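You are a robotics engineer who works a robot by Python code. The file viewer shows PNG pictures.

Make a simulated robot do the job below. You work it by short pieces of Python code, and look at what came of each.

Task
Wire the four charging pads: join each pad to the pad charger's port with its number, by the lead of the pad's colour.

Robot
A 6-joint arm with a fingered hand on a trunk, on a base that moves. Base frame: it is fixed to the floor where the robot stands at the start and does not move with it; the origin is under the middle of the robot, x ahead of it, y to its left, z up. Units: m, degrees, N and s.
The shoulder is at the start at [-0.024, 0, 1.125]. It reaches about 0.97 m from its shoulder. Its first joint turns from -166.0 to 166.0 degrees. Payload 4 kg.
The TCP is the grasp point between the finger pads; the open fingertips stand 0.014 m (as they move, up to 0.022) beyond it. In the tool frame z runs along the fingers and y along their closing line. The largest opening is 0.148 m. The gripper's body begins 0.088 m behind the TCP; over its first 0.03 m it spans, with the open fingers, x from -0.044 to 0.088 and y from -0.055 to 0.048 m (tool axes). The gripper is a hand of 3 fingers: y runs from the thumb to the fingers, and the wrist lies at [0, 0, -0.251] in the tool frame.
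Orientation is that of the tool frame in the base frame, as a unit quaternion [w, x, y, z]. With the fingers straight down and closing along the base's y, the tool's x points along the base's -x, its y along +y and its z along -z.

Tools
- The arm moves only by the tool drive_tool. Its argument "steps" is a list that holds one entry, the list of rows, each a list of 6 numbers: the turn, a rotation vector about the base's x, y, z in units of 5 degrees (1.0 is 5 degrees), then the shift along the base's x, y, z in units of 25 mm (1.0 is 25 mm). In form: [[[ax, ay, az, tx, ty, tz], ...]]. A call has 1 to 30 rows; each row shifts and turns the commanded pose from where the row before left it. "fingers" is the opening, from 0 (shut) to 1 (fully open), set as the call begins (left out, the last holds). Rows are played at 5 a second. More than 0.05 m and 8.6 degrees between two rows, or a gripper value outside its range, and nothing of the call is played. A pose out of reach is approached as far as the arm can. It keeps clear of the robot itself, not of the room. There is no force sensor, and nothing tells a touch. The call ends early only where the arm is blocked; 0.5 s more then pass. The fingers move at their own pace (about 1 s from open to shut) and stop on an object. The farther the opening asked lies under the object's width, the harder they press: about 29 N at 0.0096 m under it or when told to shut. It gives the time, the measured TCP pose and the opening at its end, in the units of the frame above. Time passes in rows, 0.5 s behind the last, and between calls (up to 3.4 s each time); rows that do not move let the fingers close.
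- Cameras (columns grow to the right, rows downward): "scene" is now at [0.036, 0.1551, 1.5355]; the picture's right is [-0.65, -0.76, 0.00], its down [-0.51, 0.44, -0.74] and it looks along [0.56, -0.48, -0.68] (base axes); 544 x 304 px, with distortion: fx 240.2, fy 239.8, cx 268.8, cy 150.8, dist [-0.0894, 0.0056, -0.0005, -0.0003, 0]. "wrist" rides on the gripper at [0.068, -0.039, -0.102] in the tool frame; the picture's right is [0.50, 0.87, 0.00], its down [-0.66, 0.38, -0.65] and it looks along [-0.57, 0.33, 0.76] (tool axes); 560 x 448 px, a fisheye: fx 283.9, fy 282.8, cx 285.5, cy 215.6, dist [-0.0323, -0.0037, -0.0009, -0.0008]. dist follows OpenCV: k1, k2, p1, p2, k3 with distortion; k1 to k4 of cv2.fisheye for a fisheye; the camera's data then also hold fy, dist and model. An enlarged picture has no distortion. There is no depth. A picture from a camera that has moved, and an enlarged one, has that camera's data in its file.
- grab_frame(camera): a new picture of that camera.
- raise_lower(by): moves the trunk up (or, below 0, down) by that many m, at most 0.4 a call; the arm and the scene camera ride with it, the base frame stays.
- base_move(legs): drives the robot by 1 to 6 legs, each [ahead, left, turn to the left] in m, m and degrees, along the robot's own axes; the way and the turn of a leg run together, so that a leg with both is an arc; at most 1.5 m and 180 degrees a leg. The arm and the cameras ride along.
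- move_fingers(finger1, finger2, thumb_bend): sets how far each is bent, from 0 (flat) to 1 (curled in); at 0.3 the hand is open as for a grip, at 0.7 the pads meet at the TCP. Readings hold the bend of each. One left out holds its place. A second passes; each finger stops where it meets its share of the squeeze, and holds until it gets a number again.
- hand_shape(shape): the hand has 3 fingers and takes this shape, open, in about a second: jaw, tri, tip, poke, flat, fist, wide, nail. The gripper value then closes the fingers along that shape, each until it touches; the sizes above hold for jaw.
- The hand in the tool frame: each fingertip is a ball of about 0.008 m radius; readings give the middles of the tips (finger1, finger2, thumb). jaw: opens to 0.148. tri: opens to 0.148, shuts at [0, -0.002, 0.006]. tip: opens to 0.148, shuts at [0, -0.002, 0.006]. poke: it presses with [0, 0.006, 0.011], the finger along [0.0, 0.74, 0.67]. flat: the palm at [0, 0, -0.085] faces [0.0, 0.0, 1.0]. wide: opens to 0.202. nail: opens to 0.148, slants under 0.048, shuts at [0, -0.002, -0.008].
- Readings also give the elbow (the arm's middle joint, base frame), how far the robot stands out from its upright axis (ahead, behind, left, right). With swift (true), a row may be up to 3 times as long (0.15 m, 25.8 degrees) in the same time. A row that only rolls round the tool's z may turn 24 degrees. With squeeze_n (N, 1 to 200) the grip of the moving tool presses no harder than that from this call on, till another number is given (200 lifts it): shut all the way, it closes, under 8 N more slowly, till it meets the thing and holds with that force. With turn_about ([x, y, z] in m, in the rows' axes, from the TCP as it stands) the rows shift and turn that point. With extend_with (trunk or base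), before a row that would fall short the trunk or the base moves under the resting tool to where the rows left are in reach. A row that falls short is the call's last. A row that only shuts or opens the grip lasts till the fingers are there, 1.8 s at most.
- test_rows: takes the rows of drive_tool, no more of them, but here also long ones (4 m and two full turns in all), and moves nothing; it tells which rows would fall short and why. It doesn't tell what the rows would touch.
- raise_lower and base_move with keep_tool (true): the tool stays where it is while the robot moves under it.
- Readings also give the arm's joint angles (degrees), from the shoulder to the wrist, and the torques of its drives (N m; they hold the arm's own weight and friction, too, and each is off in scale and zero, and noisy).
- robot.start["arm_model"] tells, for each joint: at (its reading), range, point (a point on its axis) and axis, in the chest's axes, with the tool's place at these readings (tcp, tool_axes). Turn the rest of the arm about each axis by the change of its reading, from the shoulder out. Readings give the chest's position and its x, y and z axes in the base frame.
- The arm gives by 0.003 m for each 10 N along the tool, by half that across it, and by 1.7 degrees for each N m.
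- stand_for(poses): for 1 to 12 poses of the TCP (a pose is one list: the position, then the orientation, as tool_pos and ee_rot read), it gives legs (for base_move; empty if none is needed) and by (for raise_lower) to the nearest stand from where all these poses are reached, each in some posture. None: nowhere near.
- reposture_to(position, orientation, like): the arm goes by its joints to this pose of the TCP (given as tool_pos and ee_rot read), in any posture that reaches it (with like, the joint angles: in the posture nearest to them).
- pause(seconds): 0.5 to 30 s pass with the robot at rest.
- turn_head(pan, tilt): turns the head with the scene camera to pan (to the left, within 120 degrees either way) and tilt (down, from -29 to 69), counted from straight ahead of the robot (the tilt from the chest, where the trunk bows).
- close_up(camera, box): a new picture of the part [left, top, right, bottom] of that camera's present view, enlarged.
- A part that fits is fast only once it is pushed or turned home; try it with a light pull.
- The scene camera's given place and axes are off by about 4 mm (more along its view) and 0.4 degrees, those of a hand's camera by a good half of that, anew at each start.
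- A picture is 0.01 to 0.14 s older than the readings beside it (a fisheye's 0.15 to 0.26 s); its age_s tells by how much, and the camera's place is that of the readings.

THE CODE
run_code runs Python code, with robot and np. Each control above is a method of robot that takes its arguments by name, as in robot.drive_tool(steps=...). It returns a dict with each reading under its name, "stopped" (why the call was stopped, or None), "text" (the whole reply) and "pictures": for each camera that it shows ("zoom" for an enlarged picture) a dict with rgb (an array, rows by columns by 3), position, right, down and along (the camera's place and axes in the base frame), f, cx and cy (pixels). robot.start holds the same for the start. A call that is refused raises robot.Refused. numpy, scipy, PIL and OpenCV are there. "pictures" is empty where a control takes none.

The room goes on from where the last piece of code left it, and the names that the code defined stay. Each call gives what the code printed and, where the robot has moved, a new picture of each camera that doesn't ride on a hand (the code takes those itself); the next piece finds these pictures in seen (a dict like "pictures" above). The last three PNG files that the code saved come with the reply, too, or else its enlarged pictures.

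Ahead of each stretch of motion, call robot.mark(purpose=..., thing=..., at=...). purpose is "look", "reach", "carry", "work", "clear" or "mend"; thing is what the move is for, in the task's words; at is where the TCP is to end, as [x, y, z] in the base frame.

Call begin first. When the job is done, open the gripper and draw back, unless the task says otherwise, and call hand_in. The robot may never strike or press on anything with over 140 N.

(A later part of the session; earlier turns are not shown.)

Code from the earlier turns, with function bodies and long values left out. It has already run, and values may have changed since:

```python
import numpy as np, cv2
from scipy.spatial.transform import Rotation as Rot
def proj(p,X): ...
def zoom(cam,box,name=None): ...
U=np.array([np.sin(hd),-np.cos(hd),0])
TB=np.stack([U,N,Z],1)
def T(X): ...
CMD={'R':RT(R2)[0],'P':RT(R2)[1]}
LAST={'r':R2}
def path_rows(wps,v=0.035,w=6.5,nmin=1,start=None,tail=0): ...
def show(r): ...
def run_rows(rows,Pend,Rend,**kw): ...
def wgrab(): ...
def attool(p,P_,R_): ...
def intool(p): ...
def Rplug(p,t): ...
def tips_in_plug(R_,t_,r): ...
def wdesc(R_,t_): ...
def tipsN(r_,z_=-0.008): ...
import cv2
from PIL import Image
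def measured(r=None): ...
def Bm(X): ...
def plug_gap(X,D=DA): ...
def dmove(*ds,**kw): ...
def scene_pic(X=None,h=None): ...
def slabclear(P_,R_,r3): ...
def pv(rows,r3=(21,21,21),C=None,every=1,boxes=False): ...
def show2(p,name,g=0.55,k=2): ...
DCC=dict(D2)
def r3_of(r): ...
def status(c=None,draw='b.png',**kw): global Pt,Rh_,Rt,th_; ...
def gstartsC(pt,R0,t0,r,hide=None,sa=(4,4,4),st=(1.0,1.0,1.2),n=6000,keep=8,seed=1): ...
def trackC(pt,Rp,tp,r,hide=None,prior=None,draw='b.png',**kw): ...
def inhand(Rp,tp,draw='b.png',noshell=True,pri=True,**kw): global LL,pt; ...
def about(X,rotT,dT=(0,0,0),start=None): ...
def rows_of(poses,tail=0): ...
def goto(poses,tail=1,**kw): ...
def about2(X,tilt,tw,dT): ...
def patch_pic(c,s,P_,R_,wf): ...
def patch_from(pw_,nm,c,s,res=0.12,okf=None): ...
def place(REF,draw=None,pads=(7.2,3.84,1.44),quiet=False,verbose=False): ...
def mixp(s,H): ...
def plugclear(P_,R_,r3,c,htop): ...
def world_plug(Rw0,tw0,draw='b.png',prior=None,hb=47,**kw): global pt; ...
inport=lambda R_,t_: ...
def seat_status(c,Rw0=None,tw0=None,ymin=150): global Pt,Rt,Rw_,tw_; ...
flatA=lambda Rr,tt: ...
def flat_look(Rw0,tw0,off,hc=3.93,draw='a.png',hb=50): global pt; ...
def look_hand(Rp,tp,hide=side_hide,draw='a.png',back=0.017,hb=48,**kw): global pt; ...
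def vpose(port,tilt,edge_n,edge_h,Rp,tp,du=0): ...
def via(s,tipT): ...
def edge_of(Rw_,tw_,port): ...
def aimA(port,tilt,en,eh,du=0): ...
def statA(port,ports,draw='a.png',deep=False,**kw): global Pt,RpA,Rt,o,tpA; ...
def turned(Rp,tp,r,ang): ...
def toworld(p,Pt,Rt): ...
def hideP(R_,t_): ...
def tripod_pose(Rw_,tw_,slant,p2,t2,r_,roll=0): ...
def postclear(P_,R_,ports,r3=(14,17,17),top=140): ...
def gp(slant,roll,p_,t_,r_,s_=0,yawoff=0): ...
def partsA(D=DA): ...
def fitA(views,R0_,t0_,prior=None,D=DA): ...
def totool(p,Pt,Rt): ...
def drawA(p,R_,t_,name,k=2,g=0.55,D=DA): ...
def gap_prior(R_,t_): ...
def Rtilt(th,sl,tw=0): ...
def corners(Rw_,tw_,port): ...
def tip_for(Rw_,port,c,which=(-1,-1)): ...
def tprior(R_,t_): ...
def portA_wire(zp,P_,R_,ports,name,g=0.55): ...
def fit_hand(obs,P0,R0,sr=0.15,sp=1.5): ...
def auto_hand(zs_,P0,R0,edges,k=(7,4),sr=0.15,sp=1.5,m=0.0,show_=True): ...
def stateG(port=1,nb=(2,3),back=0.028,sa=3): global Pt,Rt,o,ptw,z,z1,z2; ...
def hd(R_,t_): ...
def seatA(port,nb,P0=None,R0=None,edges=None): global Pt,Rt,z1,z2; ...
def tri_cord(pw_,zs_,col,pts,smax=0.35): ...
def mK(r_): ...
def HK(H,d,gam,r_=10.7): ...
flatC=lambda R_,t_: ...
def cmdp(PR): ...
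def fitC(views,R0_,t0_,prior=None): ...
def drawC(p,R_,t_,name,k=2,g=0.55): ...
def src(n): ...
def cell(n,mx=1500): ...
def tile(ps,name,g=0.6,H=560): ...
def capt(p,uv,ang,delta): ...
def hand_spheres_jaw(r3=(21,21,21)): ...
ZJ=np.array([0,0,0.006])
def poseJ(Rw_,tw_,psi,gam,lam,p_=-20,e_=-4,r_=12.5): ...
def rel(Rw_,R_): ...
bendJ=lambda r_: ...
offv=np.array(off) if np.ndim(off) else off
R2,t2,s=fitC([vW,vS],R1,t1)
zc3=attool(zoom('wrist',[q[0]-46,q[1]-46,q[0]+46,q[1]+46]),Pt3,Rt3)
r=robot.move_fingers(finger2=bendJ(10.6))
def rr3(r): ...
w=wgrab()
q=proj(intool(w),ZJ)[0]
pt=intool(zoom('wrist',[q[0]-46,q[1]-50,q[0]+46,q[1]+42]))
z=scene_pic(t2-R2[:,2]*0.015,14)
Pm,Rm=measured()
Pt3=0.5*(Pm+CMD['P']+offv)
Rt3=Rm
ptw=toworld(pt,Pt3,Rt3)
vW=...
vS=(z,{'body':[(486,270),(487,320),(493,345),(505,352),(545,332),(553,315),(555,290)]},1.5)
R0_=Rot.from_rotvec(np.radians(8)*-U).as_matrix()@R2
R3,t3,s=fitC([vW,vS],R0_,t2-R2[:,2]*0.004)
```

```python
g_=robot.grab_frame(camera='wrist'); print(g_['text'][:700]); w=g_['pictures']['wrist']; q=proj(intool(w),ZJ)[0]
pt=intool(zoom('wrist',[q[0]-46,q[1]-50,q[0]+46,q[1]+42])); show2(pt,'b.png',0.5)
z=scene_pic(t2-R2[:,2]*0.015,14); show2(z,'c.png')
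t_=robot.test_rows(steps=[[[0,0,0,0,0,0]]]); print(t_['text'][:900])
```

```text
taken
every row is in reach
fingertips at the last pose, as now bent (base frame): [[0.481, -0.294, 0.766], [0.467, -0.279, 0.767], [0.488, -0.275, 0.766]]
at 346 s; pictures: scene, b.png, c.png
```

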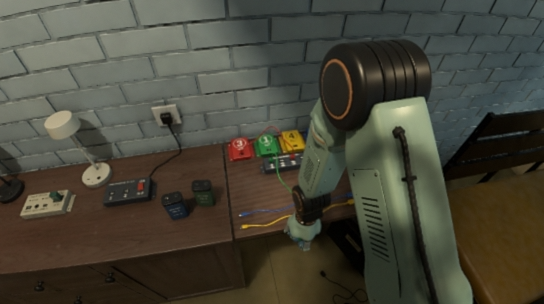

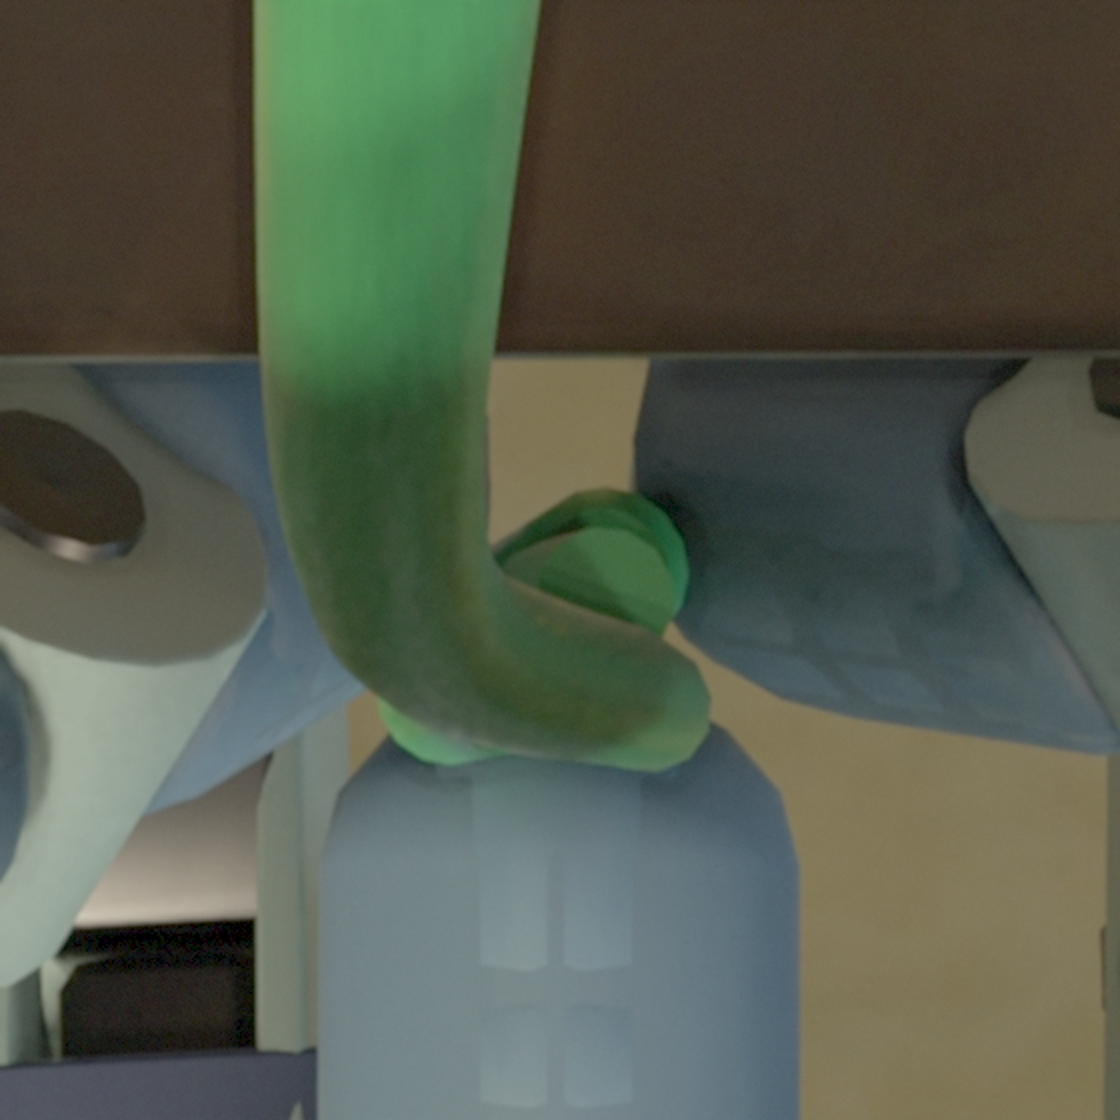

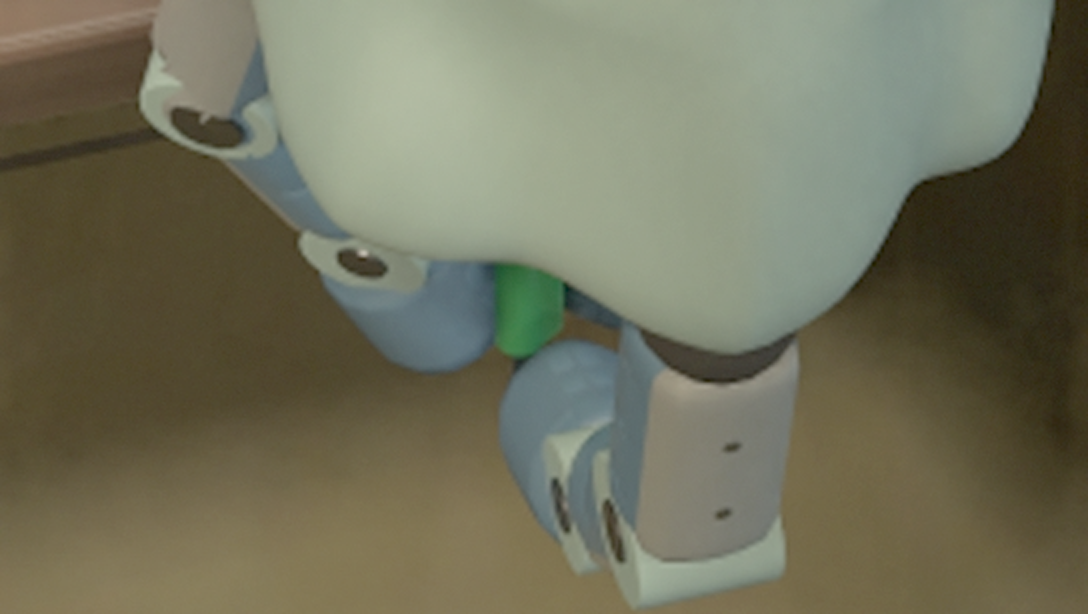

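```python
def tips_now():
    key='fingertips at the last pose, as now bent (base frame)'; A=[]
    for d in np.arange(10)*0.0001-0.00045:
        t=robot.test_rows(steps=[[[0,0,0]+[float(d/0.025)]*3]]); A.append(np.array(t[key])-d)
    return (np.mean(A,0)-CMD['P'])@CMD['R']
F_=tips_now(); print((F_*1000).round(1),np.hypot(*F_[:,:2].T)*1000)
q=proj(intool(wgrab()),np.array([0.001,0,0.002]))[0]; pt=intool(zoom('wrist',[q[0]-46,q[1]-46,q[0]+46,q[1]+46]))
im=(255*(pt['rgb']/255.)**0.5).astype(np.uint8)[170:400,160:390]; Image.fromarray(cv2.resize(im,None,fx=5,fy=5,interpolation=cv2.INTER_CUBIC)).save('a.png')
show2(wgrab(),'b.png',0.6)
z=scene_pic(Bm([213,-37,-34])[0],8); show2(z,'c.png')
```

```text
[[ 11.1   6.3   6.1]
 [ -8.9   6.2   6. ]
 [  1.2 -11.8   5.1]] [12.765  10.8094 11.867 ]
at 348 s; pictures: scene, a.png, b.png, c.png
```

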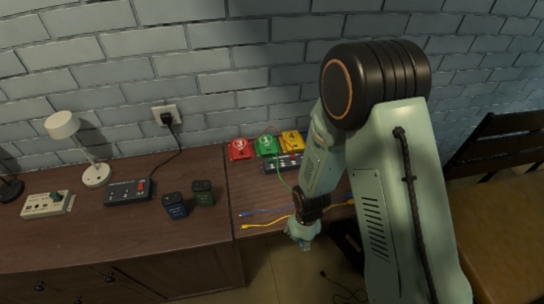

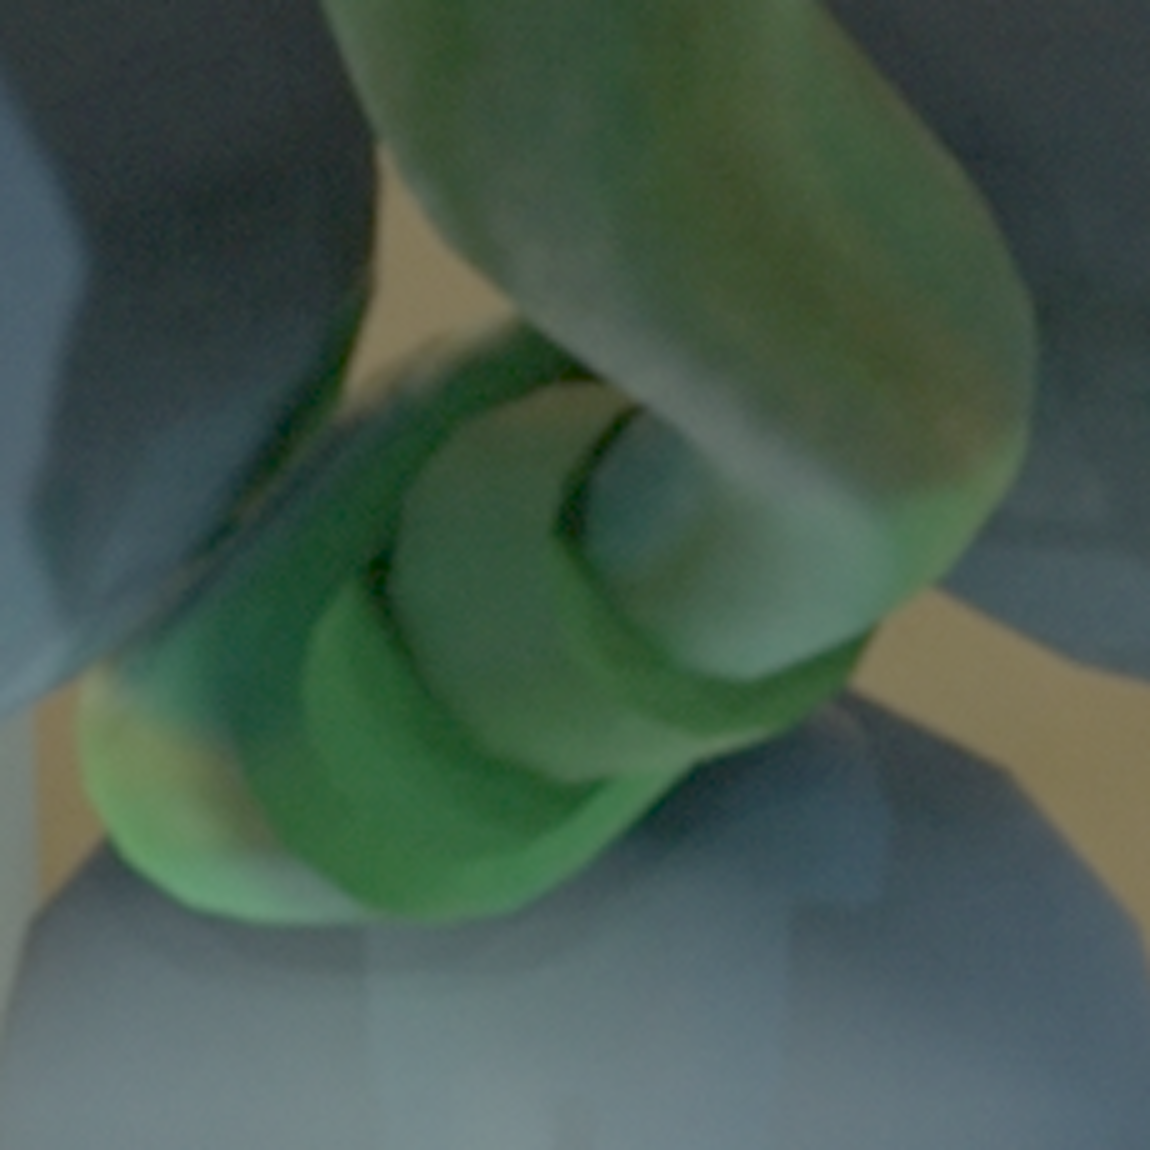

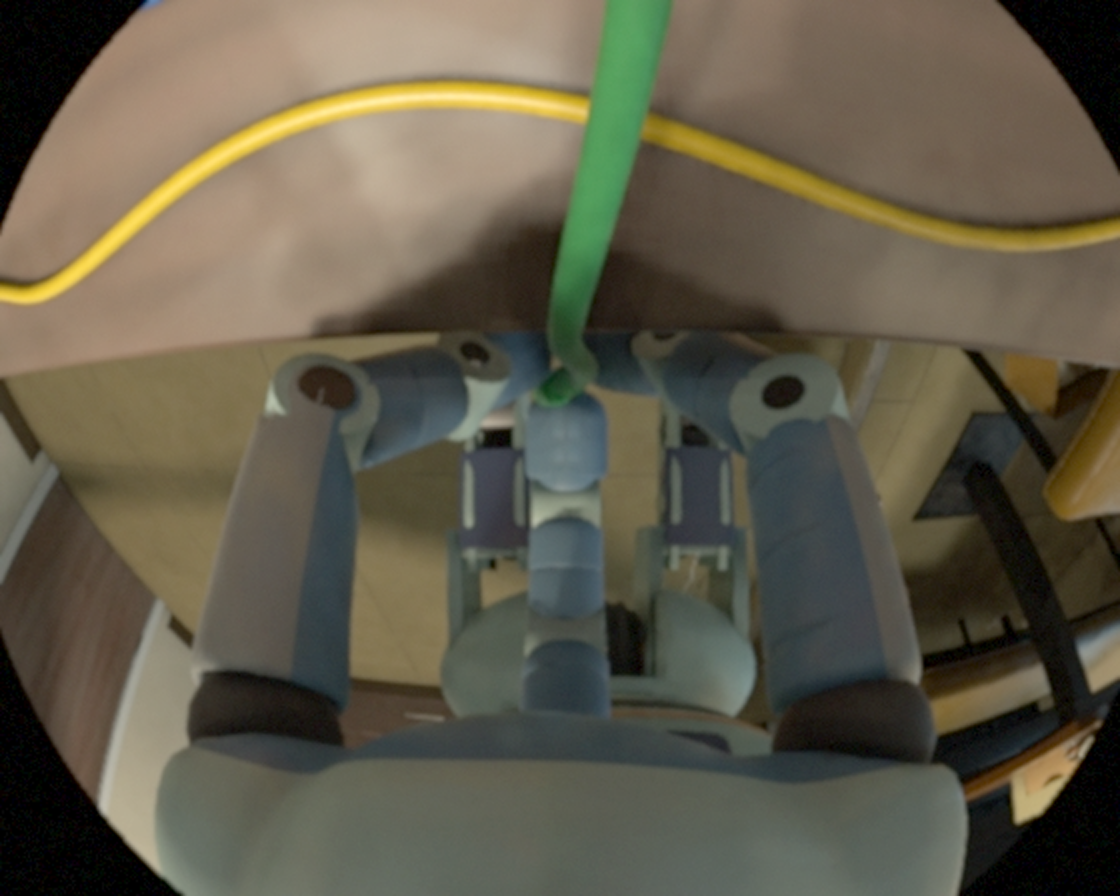

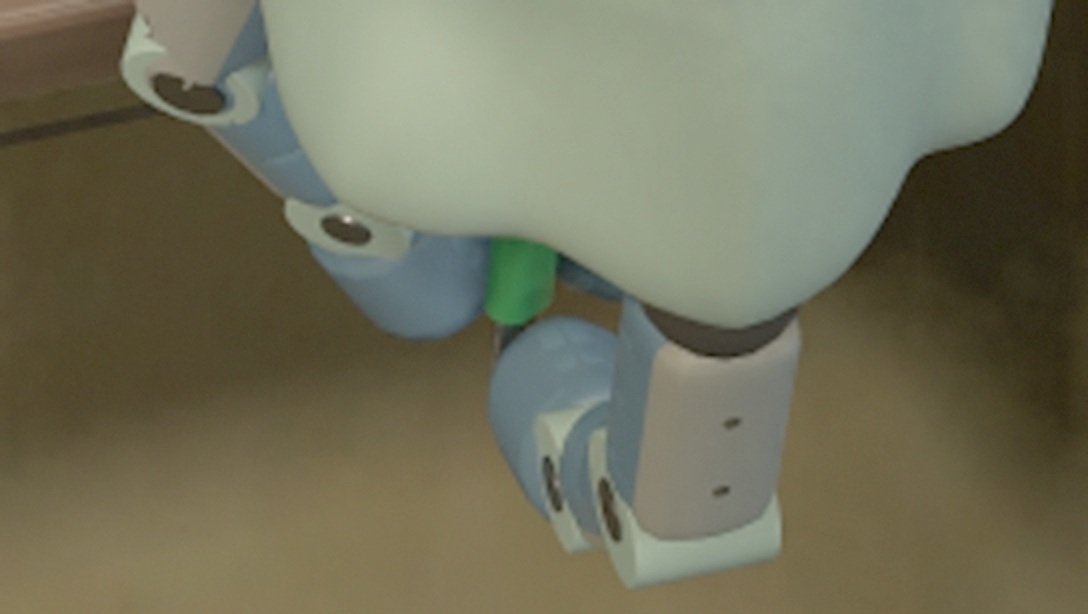

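```python
cv_=lambda L:[((x+0.5)/5+160-0.5)*2+0.5 for x in np.array(L,float)[:,0]]
def crop2x(L,x0=160,y0=170,k=5): L=np.array(L,float); return np.c_[((L[:,0]+0.5)/k+x0)*2-0.5,((L[:,1]+0.5)/k+y0)*2-0.5]
ptw=toworld(pt,Pt3,Rt3)
vW=(ptw,{'body':crop2x([(78,720),(95,810),(150,885),(230,918),(350,923),(480,912),(560,870),(670,790),(100,665),(200,560),(340,415),(440,345),(510,318)]),'end':crop2x([(555,530),(590,450),(630,410),(580,640),(650,715),(730,735),(810,710),(865,650)]),'rear':crop2x([(305,690),(320,770),(390,845),(470,858),(560,825),(335,600)])},1.0)
vS=(z,{'body':[(487,250),(486,300),(493,319),(510,325),(545,308),(553,295),(557,262)],'shell':[(495,335),(495,350)]},1.0)
R0_=Rot.from_rotvec(np.radians(18)*R3[:,2]).as_matrix()@R3
best=None
for sg in (1,-1):
    R0_=Rot.from_rotvec(sg*np.radians(18)*R3[:,2]).as_matrix()@R3
    o=fitC([vW,vS],R0_,t3-R3[:,2]*0.003)
    if best is None or o[2].cost<best[2].cost: best=o
R4_,t4_,s=best; print(wdesc(R4_,t4_),s.sd.round(2),round(s.cost,1),rel(R4_,Rt3))
drawC(ptw,R4_,t4_,'a.png',g=0.5); drawC(z,R4_,t4_,'c.png')
Xp=tips_in_plug(Rt3.T@R4_,Rt3.T@(t4_-Pt3),{'fingertips':F_}); print(Xp.round(1),plug_gap(Xp,DCC).round(2))
```

```text
tip [208.37 -42.34 -39.51] axis [-0.22  -0.635 -0.741] (yaw -109.2) top [ 0.65  -0.662  0.374] [0.23 0.14 0.31 0.59 0.28 0.69] 30.8 (np.float64(40.4), np.float64(-12.3), np.float64(47.8))
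[[ 14.3   2.8 -17.4]
 [ -0.3   7.7  -4.7]
 [ -0.9 -10.7 -14.1]] [9.17 5.42 7.62]
at 348 s; pictures: a.png, c.png
```

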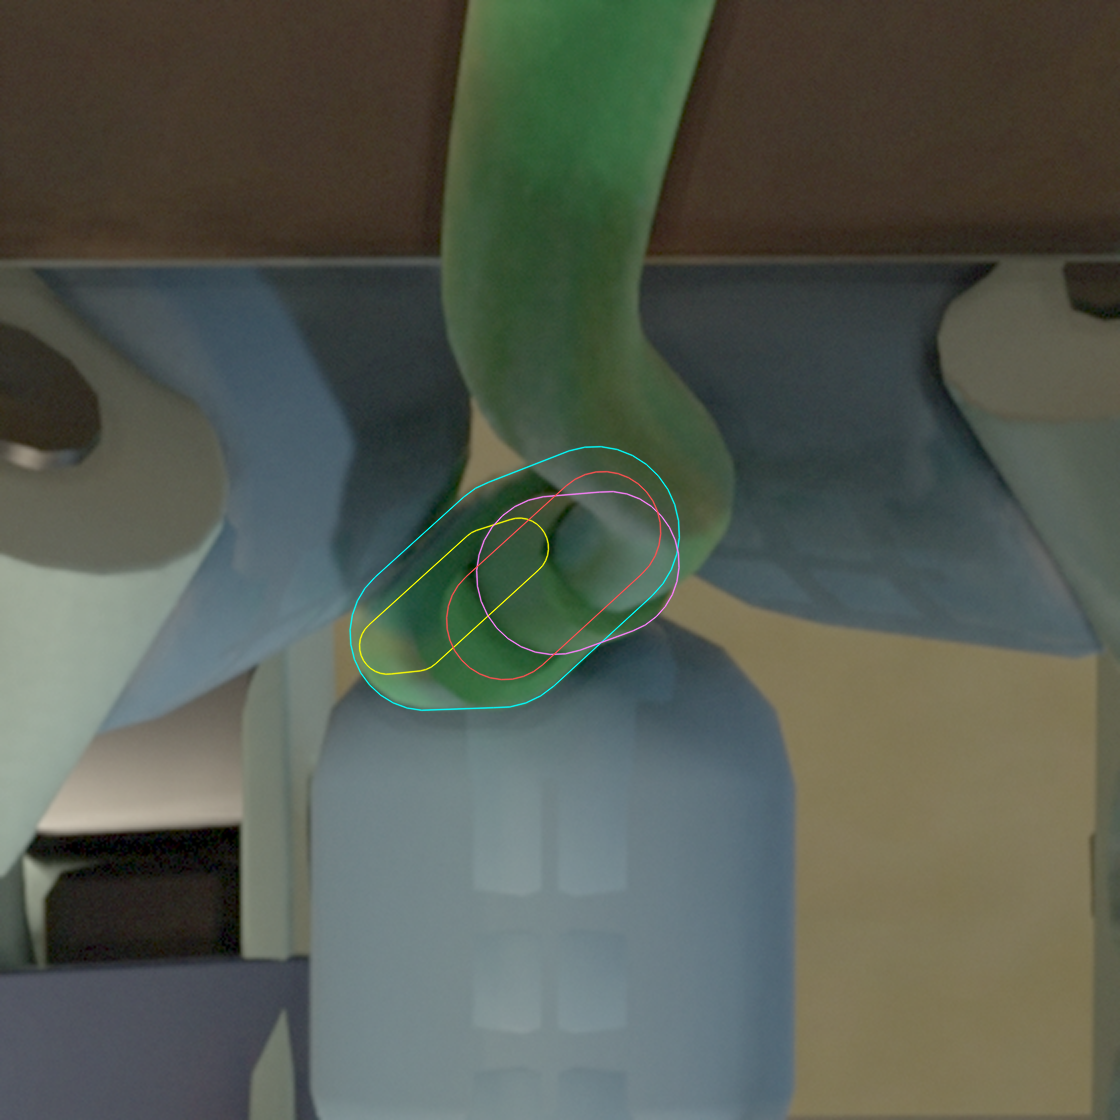

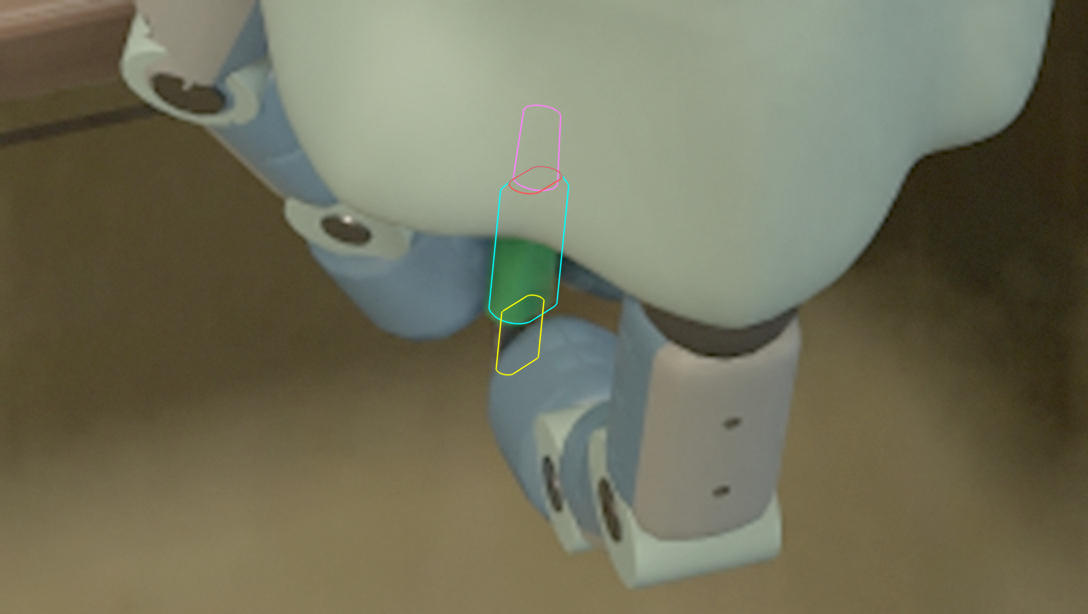

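```python
robot.mark(purpose='mend',thing='green lead, small plug: grip it nearer its rear',at=[float(x) for x in CMD['P']])
r=robot.move_fingers(finger1=bendJ(17),finger2=bendJ(23),thumb_bend=bendJ(17)); LAST['r']=r; show(r); print(rr3(r))
```

```text
t 349.8 tcp(T) [212.9556 -33.5314 -27.3   ] err mm(T) [-0.2351  1.0528  0.0959] rot err [-0.0337  0.0994 -0.1474] stopped None
 bend [0.65, 0.64, 0.65] tips [[0.0142, 0.0091, 0.0058], [-0.0154, 0.0108, 0.0055], [0.0005, -0.0172, 0.0051]] 
 q [-3.7, 36.8, 0.0, 132.7, -4.6, 4.8, 128.7] tau [1.12, -16.36, 0.22, -1.49, -0.06, -0.28, -0.08]
[16.9 18.8 17.2]
at 350 s; pictures: scene
```

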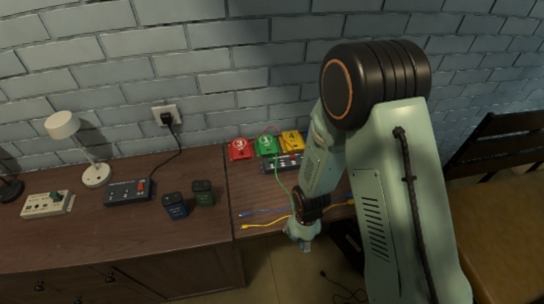

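```python
w=wgrab(); q=proj(attool(w,Pt3,Rt3),t2-R2[:,2]*0.018)[0]
zc3=attool(zoom('wrist',[q[0]-46,q[1]-46,q[0]+46,q[1]+46]),Pt3,Rt3); drawC(zc3,R2,t2,'b.png',g=0.5)
z=scene_pic(t2-R2[:,2]*0.015,14); drawC(z,R2,t2,'c.png')
```

```text
at 350 s; pictures: b.png, c.png
```

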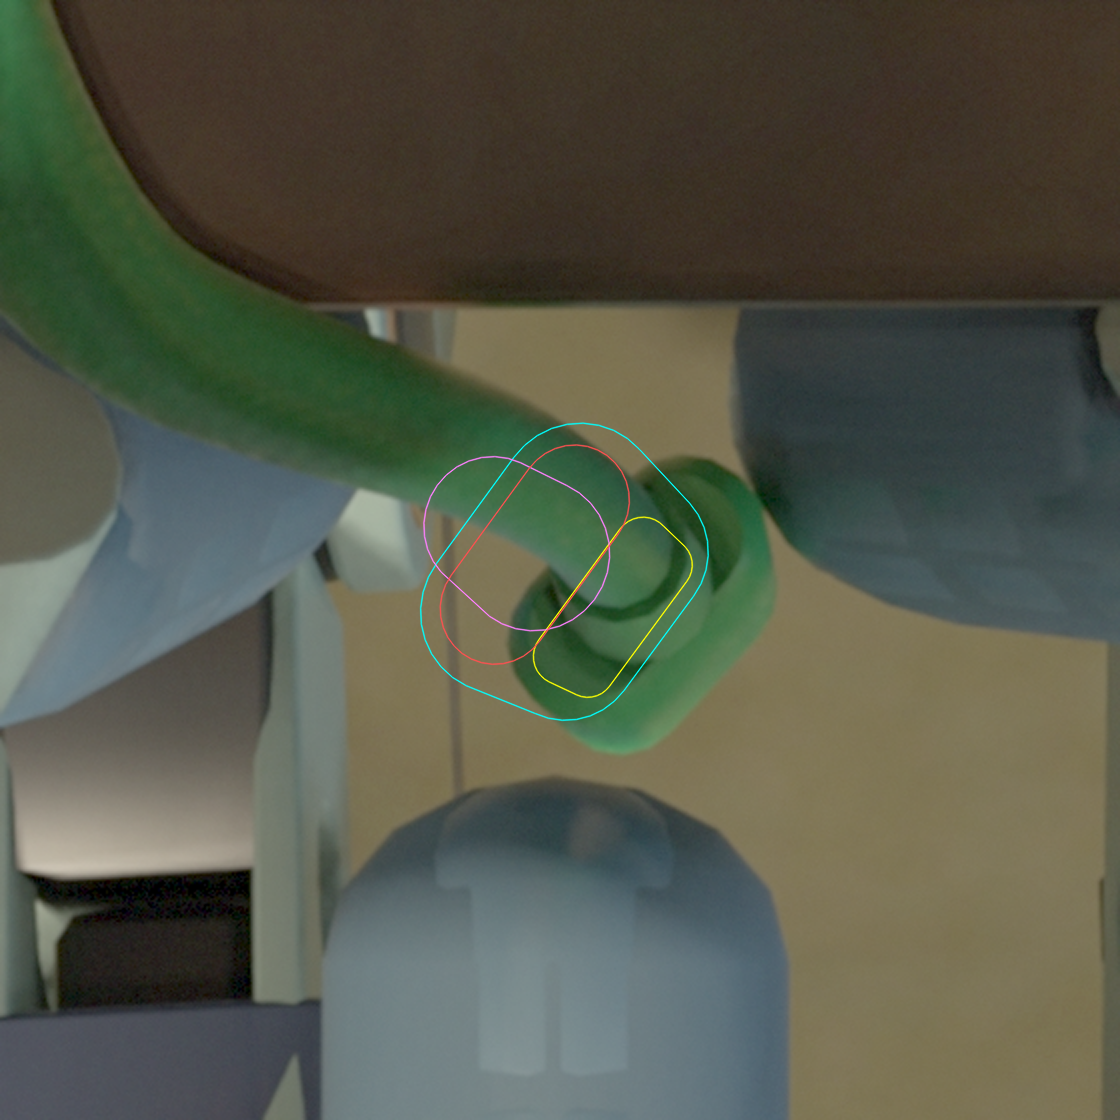

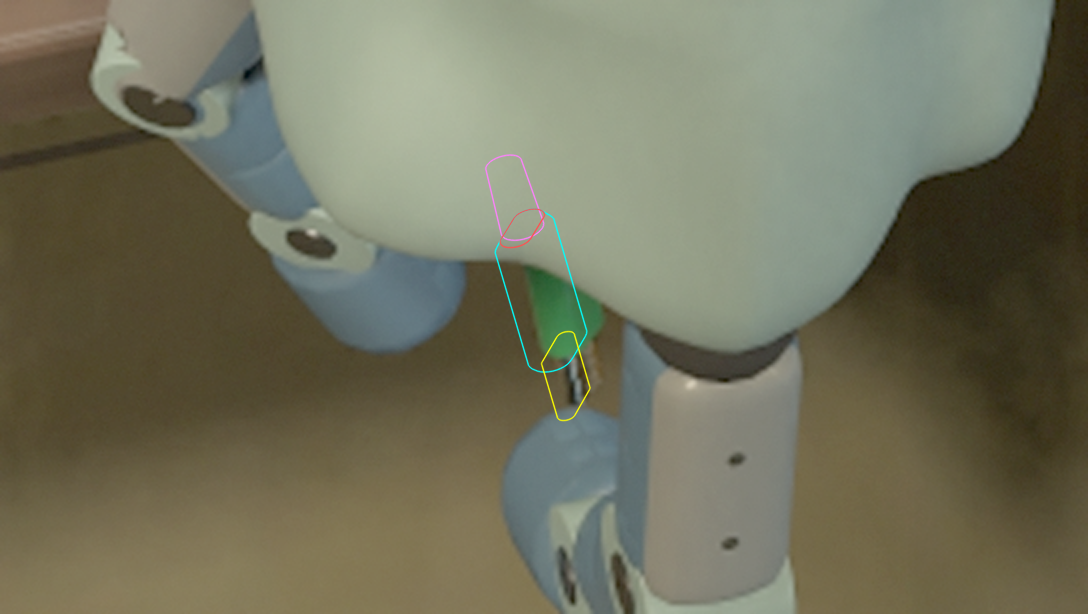

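```python
vW=(zc3,{'body':[(510,640),(520,690),(560,730),(600,750),(630,753),(665,733),(720,675),(770,615),(776,585),(765,520),(735,475),(695,457),(660,465),(525,595)],'end':[(580,615),(620,624),(660,605),(685,565),(680,520)]},1.0)
vS=(z,{'body':[(524,270),(533,320),(543,352),(560,360),(590,345),(604,322),(600,305)],'shell':[(570,403),(582,405),(601,380),(597,355),(560,375)]},1.2)
R5_,t5_,s=fitC([vW,vS],R2,t2+U*0.003); print(wdesc(R5_,t5_),s.sd.round(2),round(s.cost,1),rel(R5_,Rt3))
drawC(zc3,R5_,t5_,'a.png',g=0.5); drawC(z,R5_,t5_,'c.png')
F_=tips_now(); print((F_*1000).round(1),np.hypot(*F_[:,:2].T)*1000)
print(tips_in_plug(Rt3.T@R5_,Rt3.T@(t5_-Pt3),{'fingertips':F_}).round(1))
rear=T(t5_-R5_[:,2]*0.0245)*1000; L0=np.hypot(rear[1],rear[2]-1.8); print(rear.round(1),L0)
for dl in (10,15,20,25):
    out=[]
    for sg in range(30,66,5):
        a=np.array([0,-np.cos(np.radians(sg)),-np.sin(np.radians(sg))]); rr_=np.array([214,0,1.8])+a*(L0+dl)
        Rw=Rplug(TB@a,U); tw=Bm(rr_+a*24.5)[0]
        for gam in range(40,-20,-1):
            g=poseJ(Rw,tw,30,gam,90,-22,-2.5,13)
            if slabclear(*g,(13,22,13))[0]>2.5: out.append((sg,gam,90-sg-gam)); break
    print(dl,out)
```

```text
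tip [217.84 -44.23 -41.2 ] axis [ 0.065 -0.698 -0.713] (yaw -84.7) top [ 0.726 -0.457  0.514] [0.16 0.1  0.2  1.03 0.3  1.12] 19.5 (np.float64(42.7), np.float64(4.2), np.float64(42.9))
[[ 16.1   9.3   6.1]
 [-17.9  11.1   6.1]
 [  1.2 -16.8   6.1]] [18.5901 21.0293 16.8131]
[[ 15.2   3.4 -18.2]
 [-12.7   6.3   1.1]
 [ -5.1 -18.5 -20.5]]
[216.2 -27.1 -23.7] 37.25107552059127
10 [(30, 24, 36), (35, 18, 37), (40, 13, 37), (45, 8, 37), (50, 3, 37), (55, -2, 37), (60, -7, 37), (65, -13, 38)]
15 [(30, 25, 35), (35, 20, 35), (40, 14, 36), (45, 9, 36), (50, 4, 36), (55, -1, 36), (60, -7, 37), (65, -12, 37)]
20 [(30, 28, 32), (35, 22, 33), (40, 17, 33), (45, 12, 33), (50, 6, 34), (55, 1, 34), (60, -4, 34), (65, -10, 35)]
25 [(30, 32, 28), (35, 27, 28), (40, 22, 28), (45, 16, 29), (50, 10, 30), (55, 4, 31), (60, -1, 31), (65, -7, 32)]
at 350 s; pictures: scene, a.png, c.png
```

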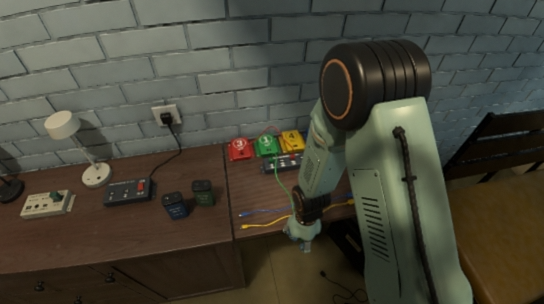

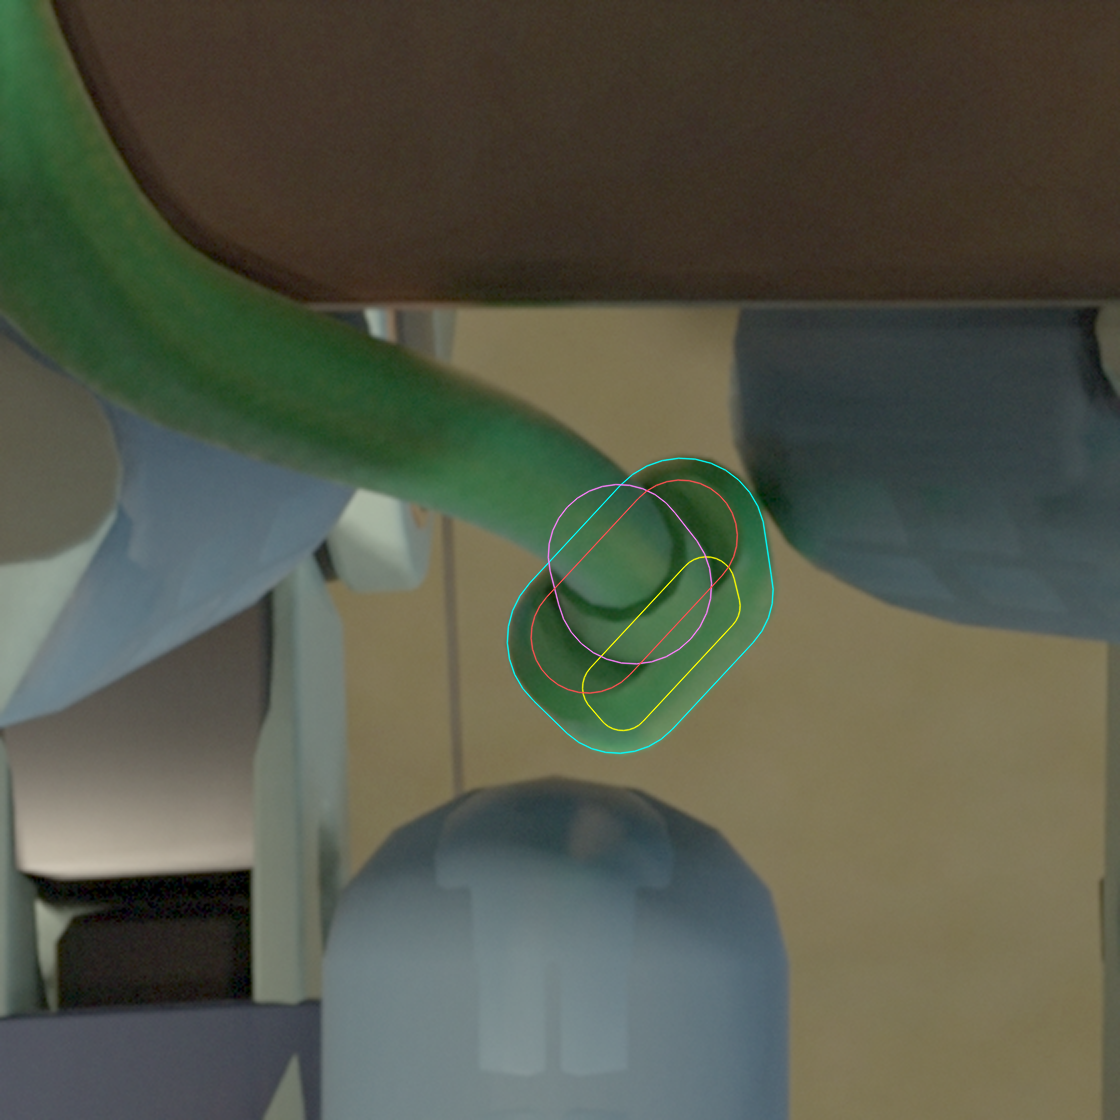

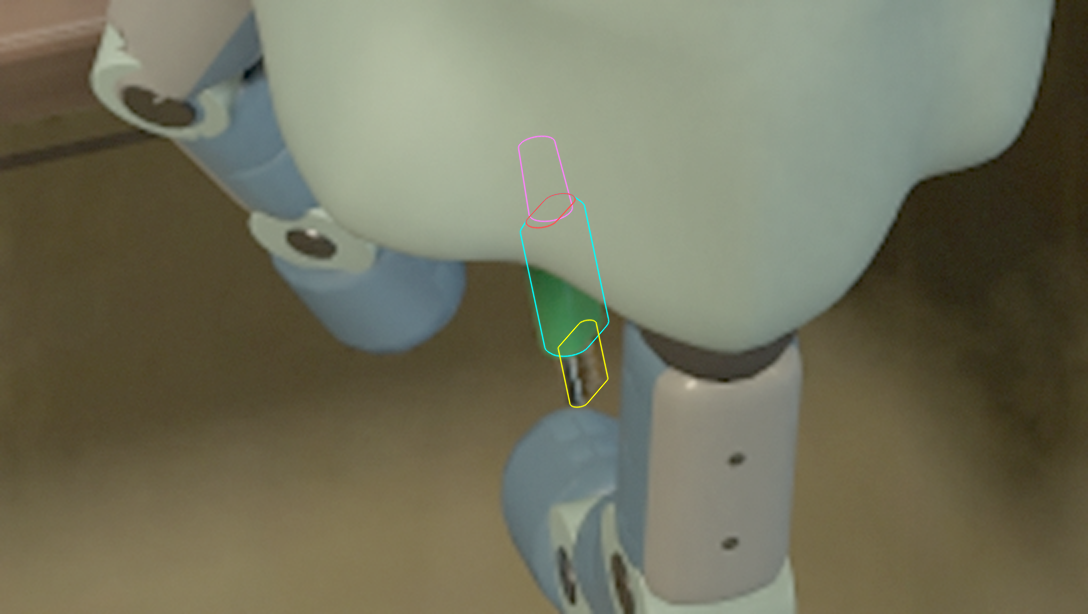

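```python
for gam in range(12,0,-1):
    g=poseJ(R5_,t5_,30,gam,90,-22,-3.0,13.4); c=slabclear(*g,(17.5,21,17.5))
    if c[0]>=2: break
print(gam,c,rel(R5_,g[1]),(T(g[0]+g[1]@ZJ)*1000).round(1))
Fc=tipsN(0.0134,0.006); print(((g[0]+Fc@g[1].T-t5_)@R5_*1000).round(1))
gc=(g[0]-(Pt3-CMD['P']),g[1]); rows=path_rows([gc],v=0.004,w=3,tail=2); pv(rows,(17.5,21,17.5))
r=run_rows(rows,*gc,squeeze_n=9); print(rr3(r))
Pm,Rm=measured(); Pt3=0.5*(Pm+CMD['P']+offv); Rt3=Rm
w=wgrab(); q=proj(attool(w,Pt3,Rt3),t5_-R5_[:,2]*0.018)[0]
zc3=attool(zoom('wrist',[q[0]-46,q[1]-46,q[0]+46,q[1]+46]),Pt3,Rt3); drawC(zc3,R5_,t5_,'b.png',g=0.5)
z=scene_pic(t5_-R5_[:,2]*0.015,14); drawC(z,R5_,t5_,'c.png')
print(((Pt3+Fc@Rt3.T-t5_)@R5_*1000).round(1))
```

```text
5 (2.3, 8) (np.float64(39.5), np.float64(3.7), np.float64(43.3)) [216.6 -33.4 -27. ]
[[ 10.2   6.5 -21.2]
 [ -9.6   8.1  -9.3]
 [ -5.7 -10.4 -22.8]]
0 [214. -34. -18.] (3.9, 9)   [ -3.7  36.7   0.  132.7  -3.8   5.3 127.7] 
1 [215. -34. -16.] (3.6, 9)   [ -3.5  36.5   0.  131.9  -2.1   7.4 125.6] 
2 [216. -33. -14.] (3.5, 8)   [ -3.3  36.4   0.  131.1  -1.2   9.4 124.3] 
3 [216. -33. -13.] (3.2, 8)   [ -3.2  36.3   0.  130.7  -0.9  10.3 123.9] 
4 [216. -33. -13.] (3.2, 8)   [ -3.2  36.3   0.  130.7  -0.9  10.3 123.9] 
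5 [216. -33. -13.] (3.2, 8)   [ -3.2  36.3   0.  130.7  -0.9  10.3 123.9] 
t 351.4 tcp(T) [218.5314 -31.9313 -20.6   ] err mm(T) [2.1715 1.9038 0.5733] rot err [ 0.1668  0.0814 -0.1835] stopped None
 bend [0.65, 0.62, 0.65] tips [[0.0142, 0.0091, 0.0058], [-0.0196, 0.0117, 0.0062], [0.0005, -0.0172, 0.0051]] 
 q [-2.8, 36.3, 0.0, 130.7, -0.3, 10.2, 123.2] tau [1.22, -17.01, 0.21, -1.82, -0.12, -0.14, -0.08]
[16.9 22.8 17.2]
[[ 11.2   7.3 -21.6]
 [ -8.6   8.8  -9.6]
 [ -4.7  -9.6 -23.2]]
at 352 s; pictures: scene, b.png, c.png
```

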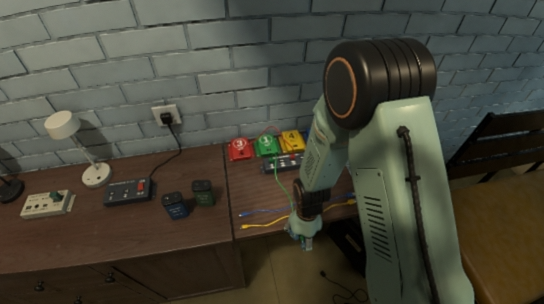

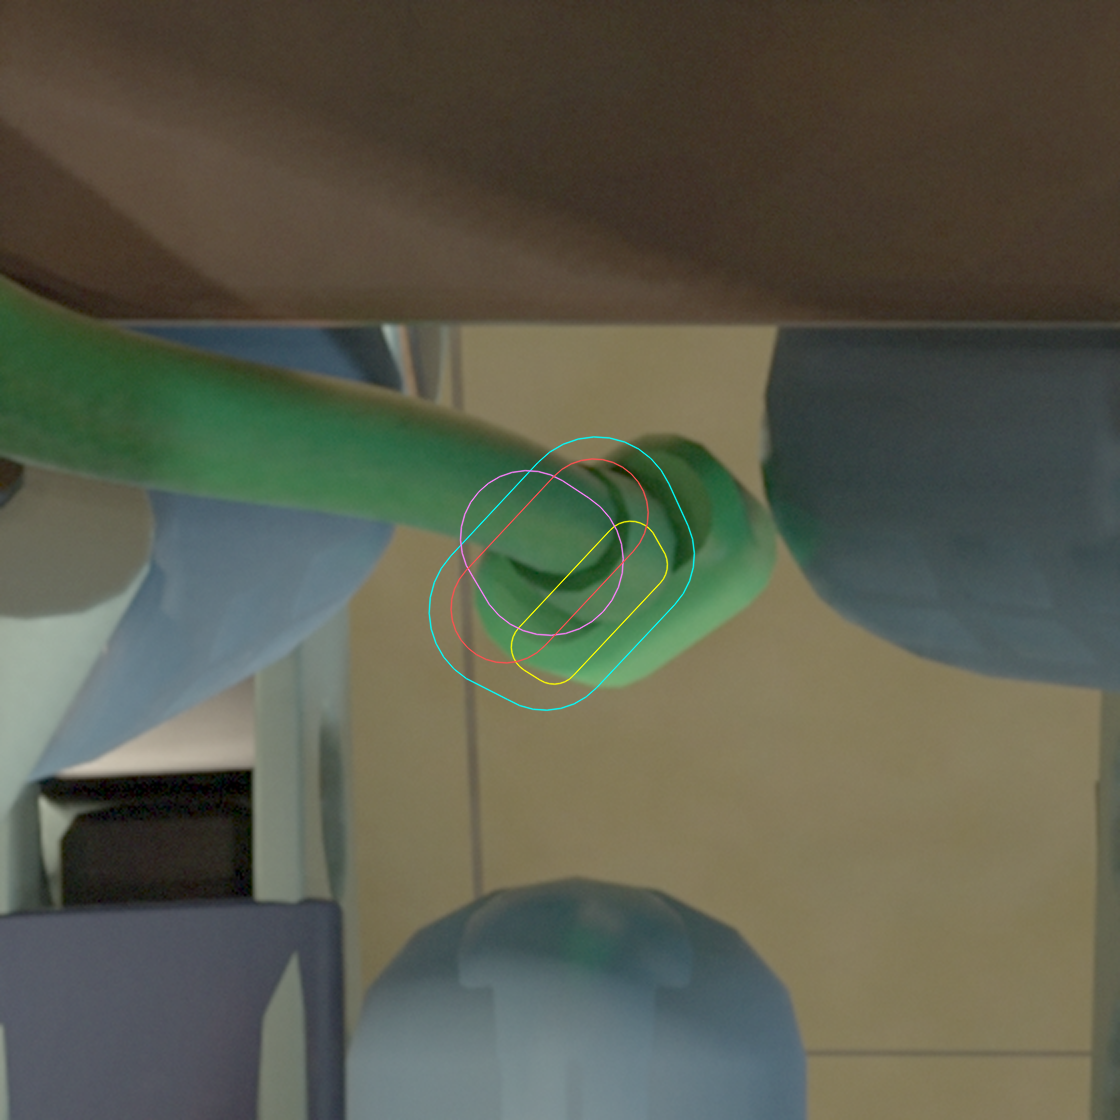

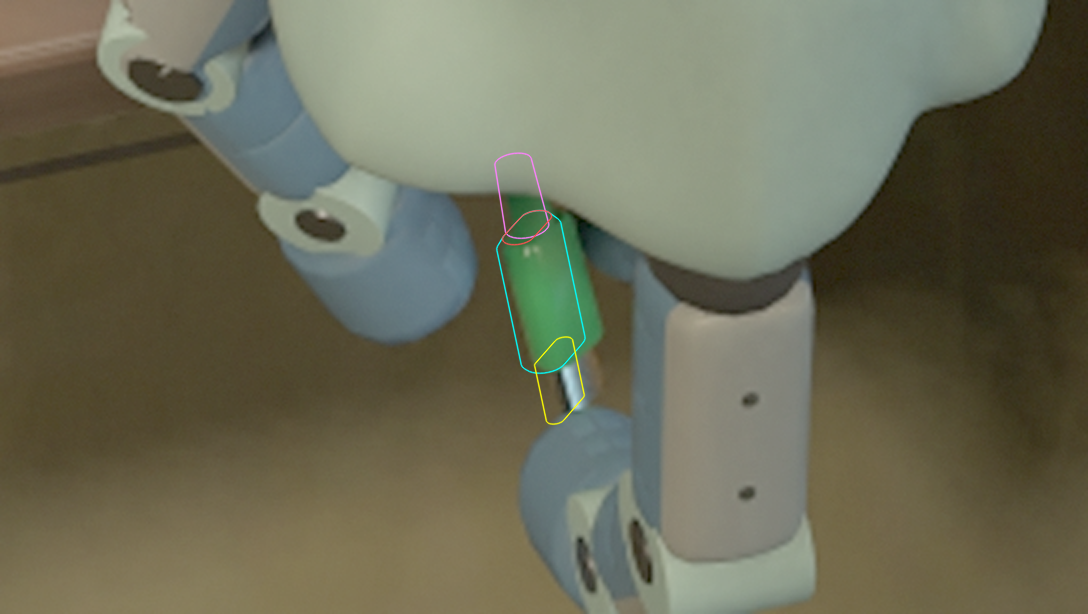

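```python
vW=(zc3,{'body':[(475,590),(490,635),(530,665),(580,685),(620,686),(680,655),(750,605),(775,570),(770,525),(735,475),(700,445),(665,434),(635,440)],'end':[(515,567),(550,588),(590,585),(620,555),(626,510),(600,470)]},1.0)
vS=(z,{'body':[(504,245),(515,300),(530,355),(545,368),(590,350),(604,332),(590,270),(575,218)],'shell':[(565,415),(604,390),(597,355),(548,385)],'rel':[(507,200),(510,225)]},1.2)
R6_,t6_,s=fitC([vW,vS],Rot.from_rotvec(R5_[:,2]*np.radians(0)).as_matrix()@R5_,t5_+U*0.002); print(wdesc(R6_,t6_),s.sd.round(2),round(s.cost,1),rel(R6_,Rt3))
drawC(zc3,R6_,t6_,'a.png',g=0.5); drawC(z,R6_,t6_,'c.png')
def closing(Rw_,tw_,Pt_,Rt_,z_=0.006):
    for r_ in np.arange(17,10,-0.1):
        X=(Pt_+tipsN(r_/1000,z_)@Rt_.T-tw_)@Rw_*1000; g_=plug_gap(X,DCC)
        if g_[0]+g_[2]<16: break
    print('pinch r',round(r_,1),X.round(1).tolist(),g_.round(1))
    for r2 in np.arange(24,8,-0.1):
        X=(Pt_+tipsN(r2/1000,z_)@Rt_.T-tw_)@Rw_*1000
        if plug_gap(X,DCC)[1]<8: break
    print('finger2 lands at r',round(r2,1),X[1].round(1))
closing(R6_,t6_,Pt3,Rt3)
```

```text
tip [221.5  -43.83 -41.57] axis [ 0.137 -0.693 -0.708] (yaw -78.8) top [ 0.551 -0.541  0.635] [0.19 0.11 0.24 0.75 0.23 0.87] 25.2 (np.float64(40.2), np.float64(8.0), np.float64(56.1))
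pinch r 14.6 [[11.6, 4.1, -21.3], [-9.8, 10.1, -9.3], [-9.2, -9.8, -24.9]] [7.  9.4 8.9]
finger2 lands at r 12.7 [ -8.8   9.  -10.5]
at 352 s; pictures: a.png, c.png
```

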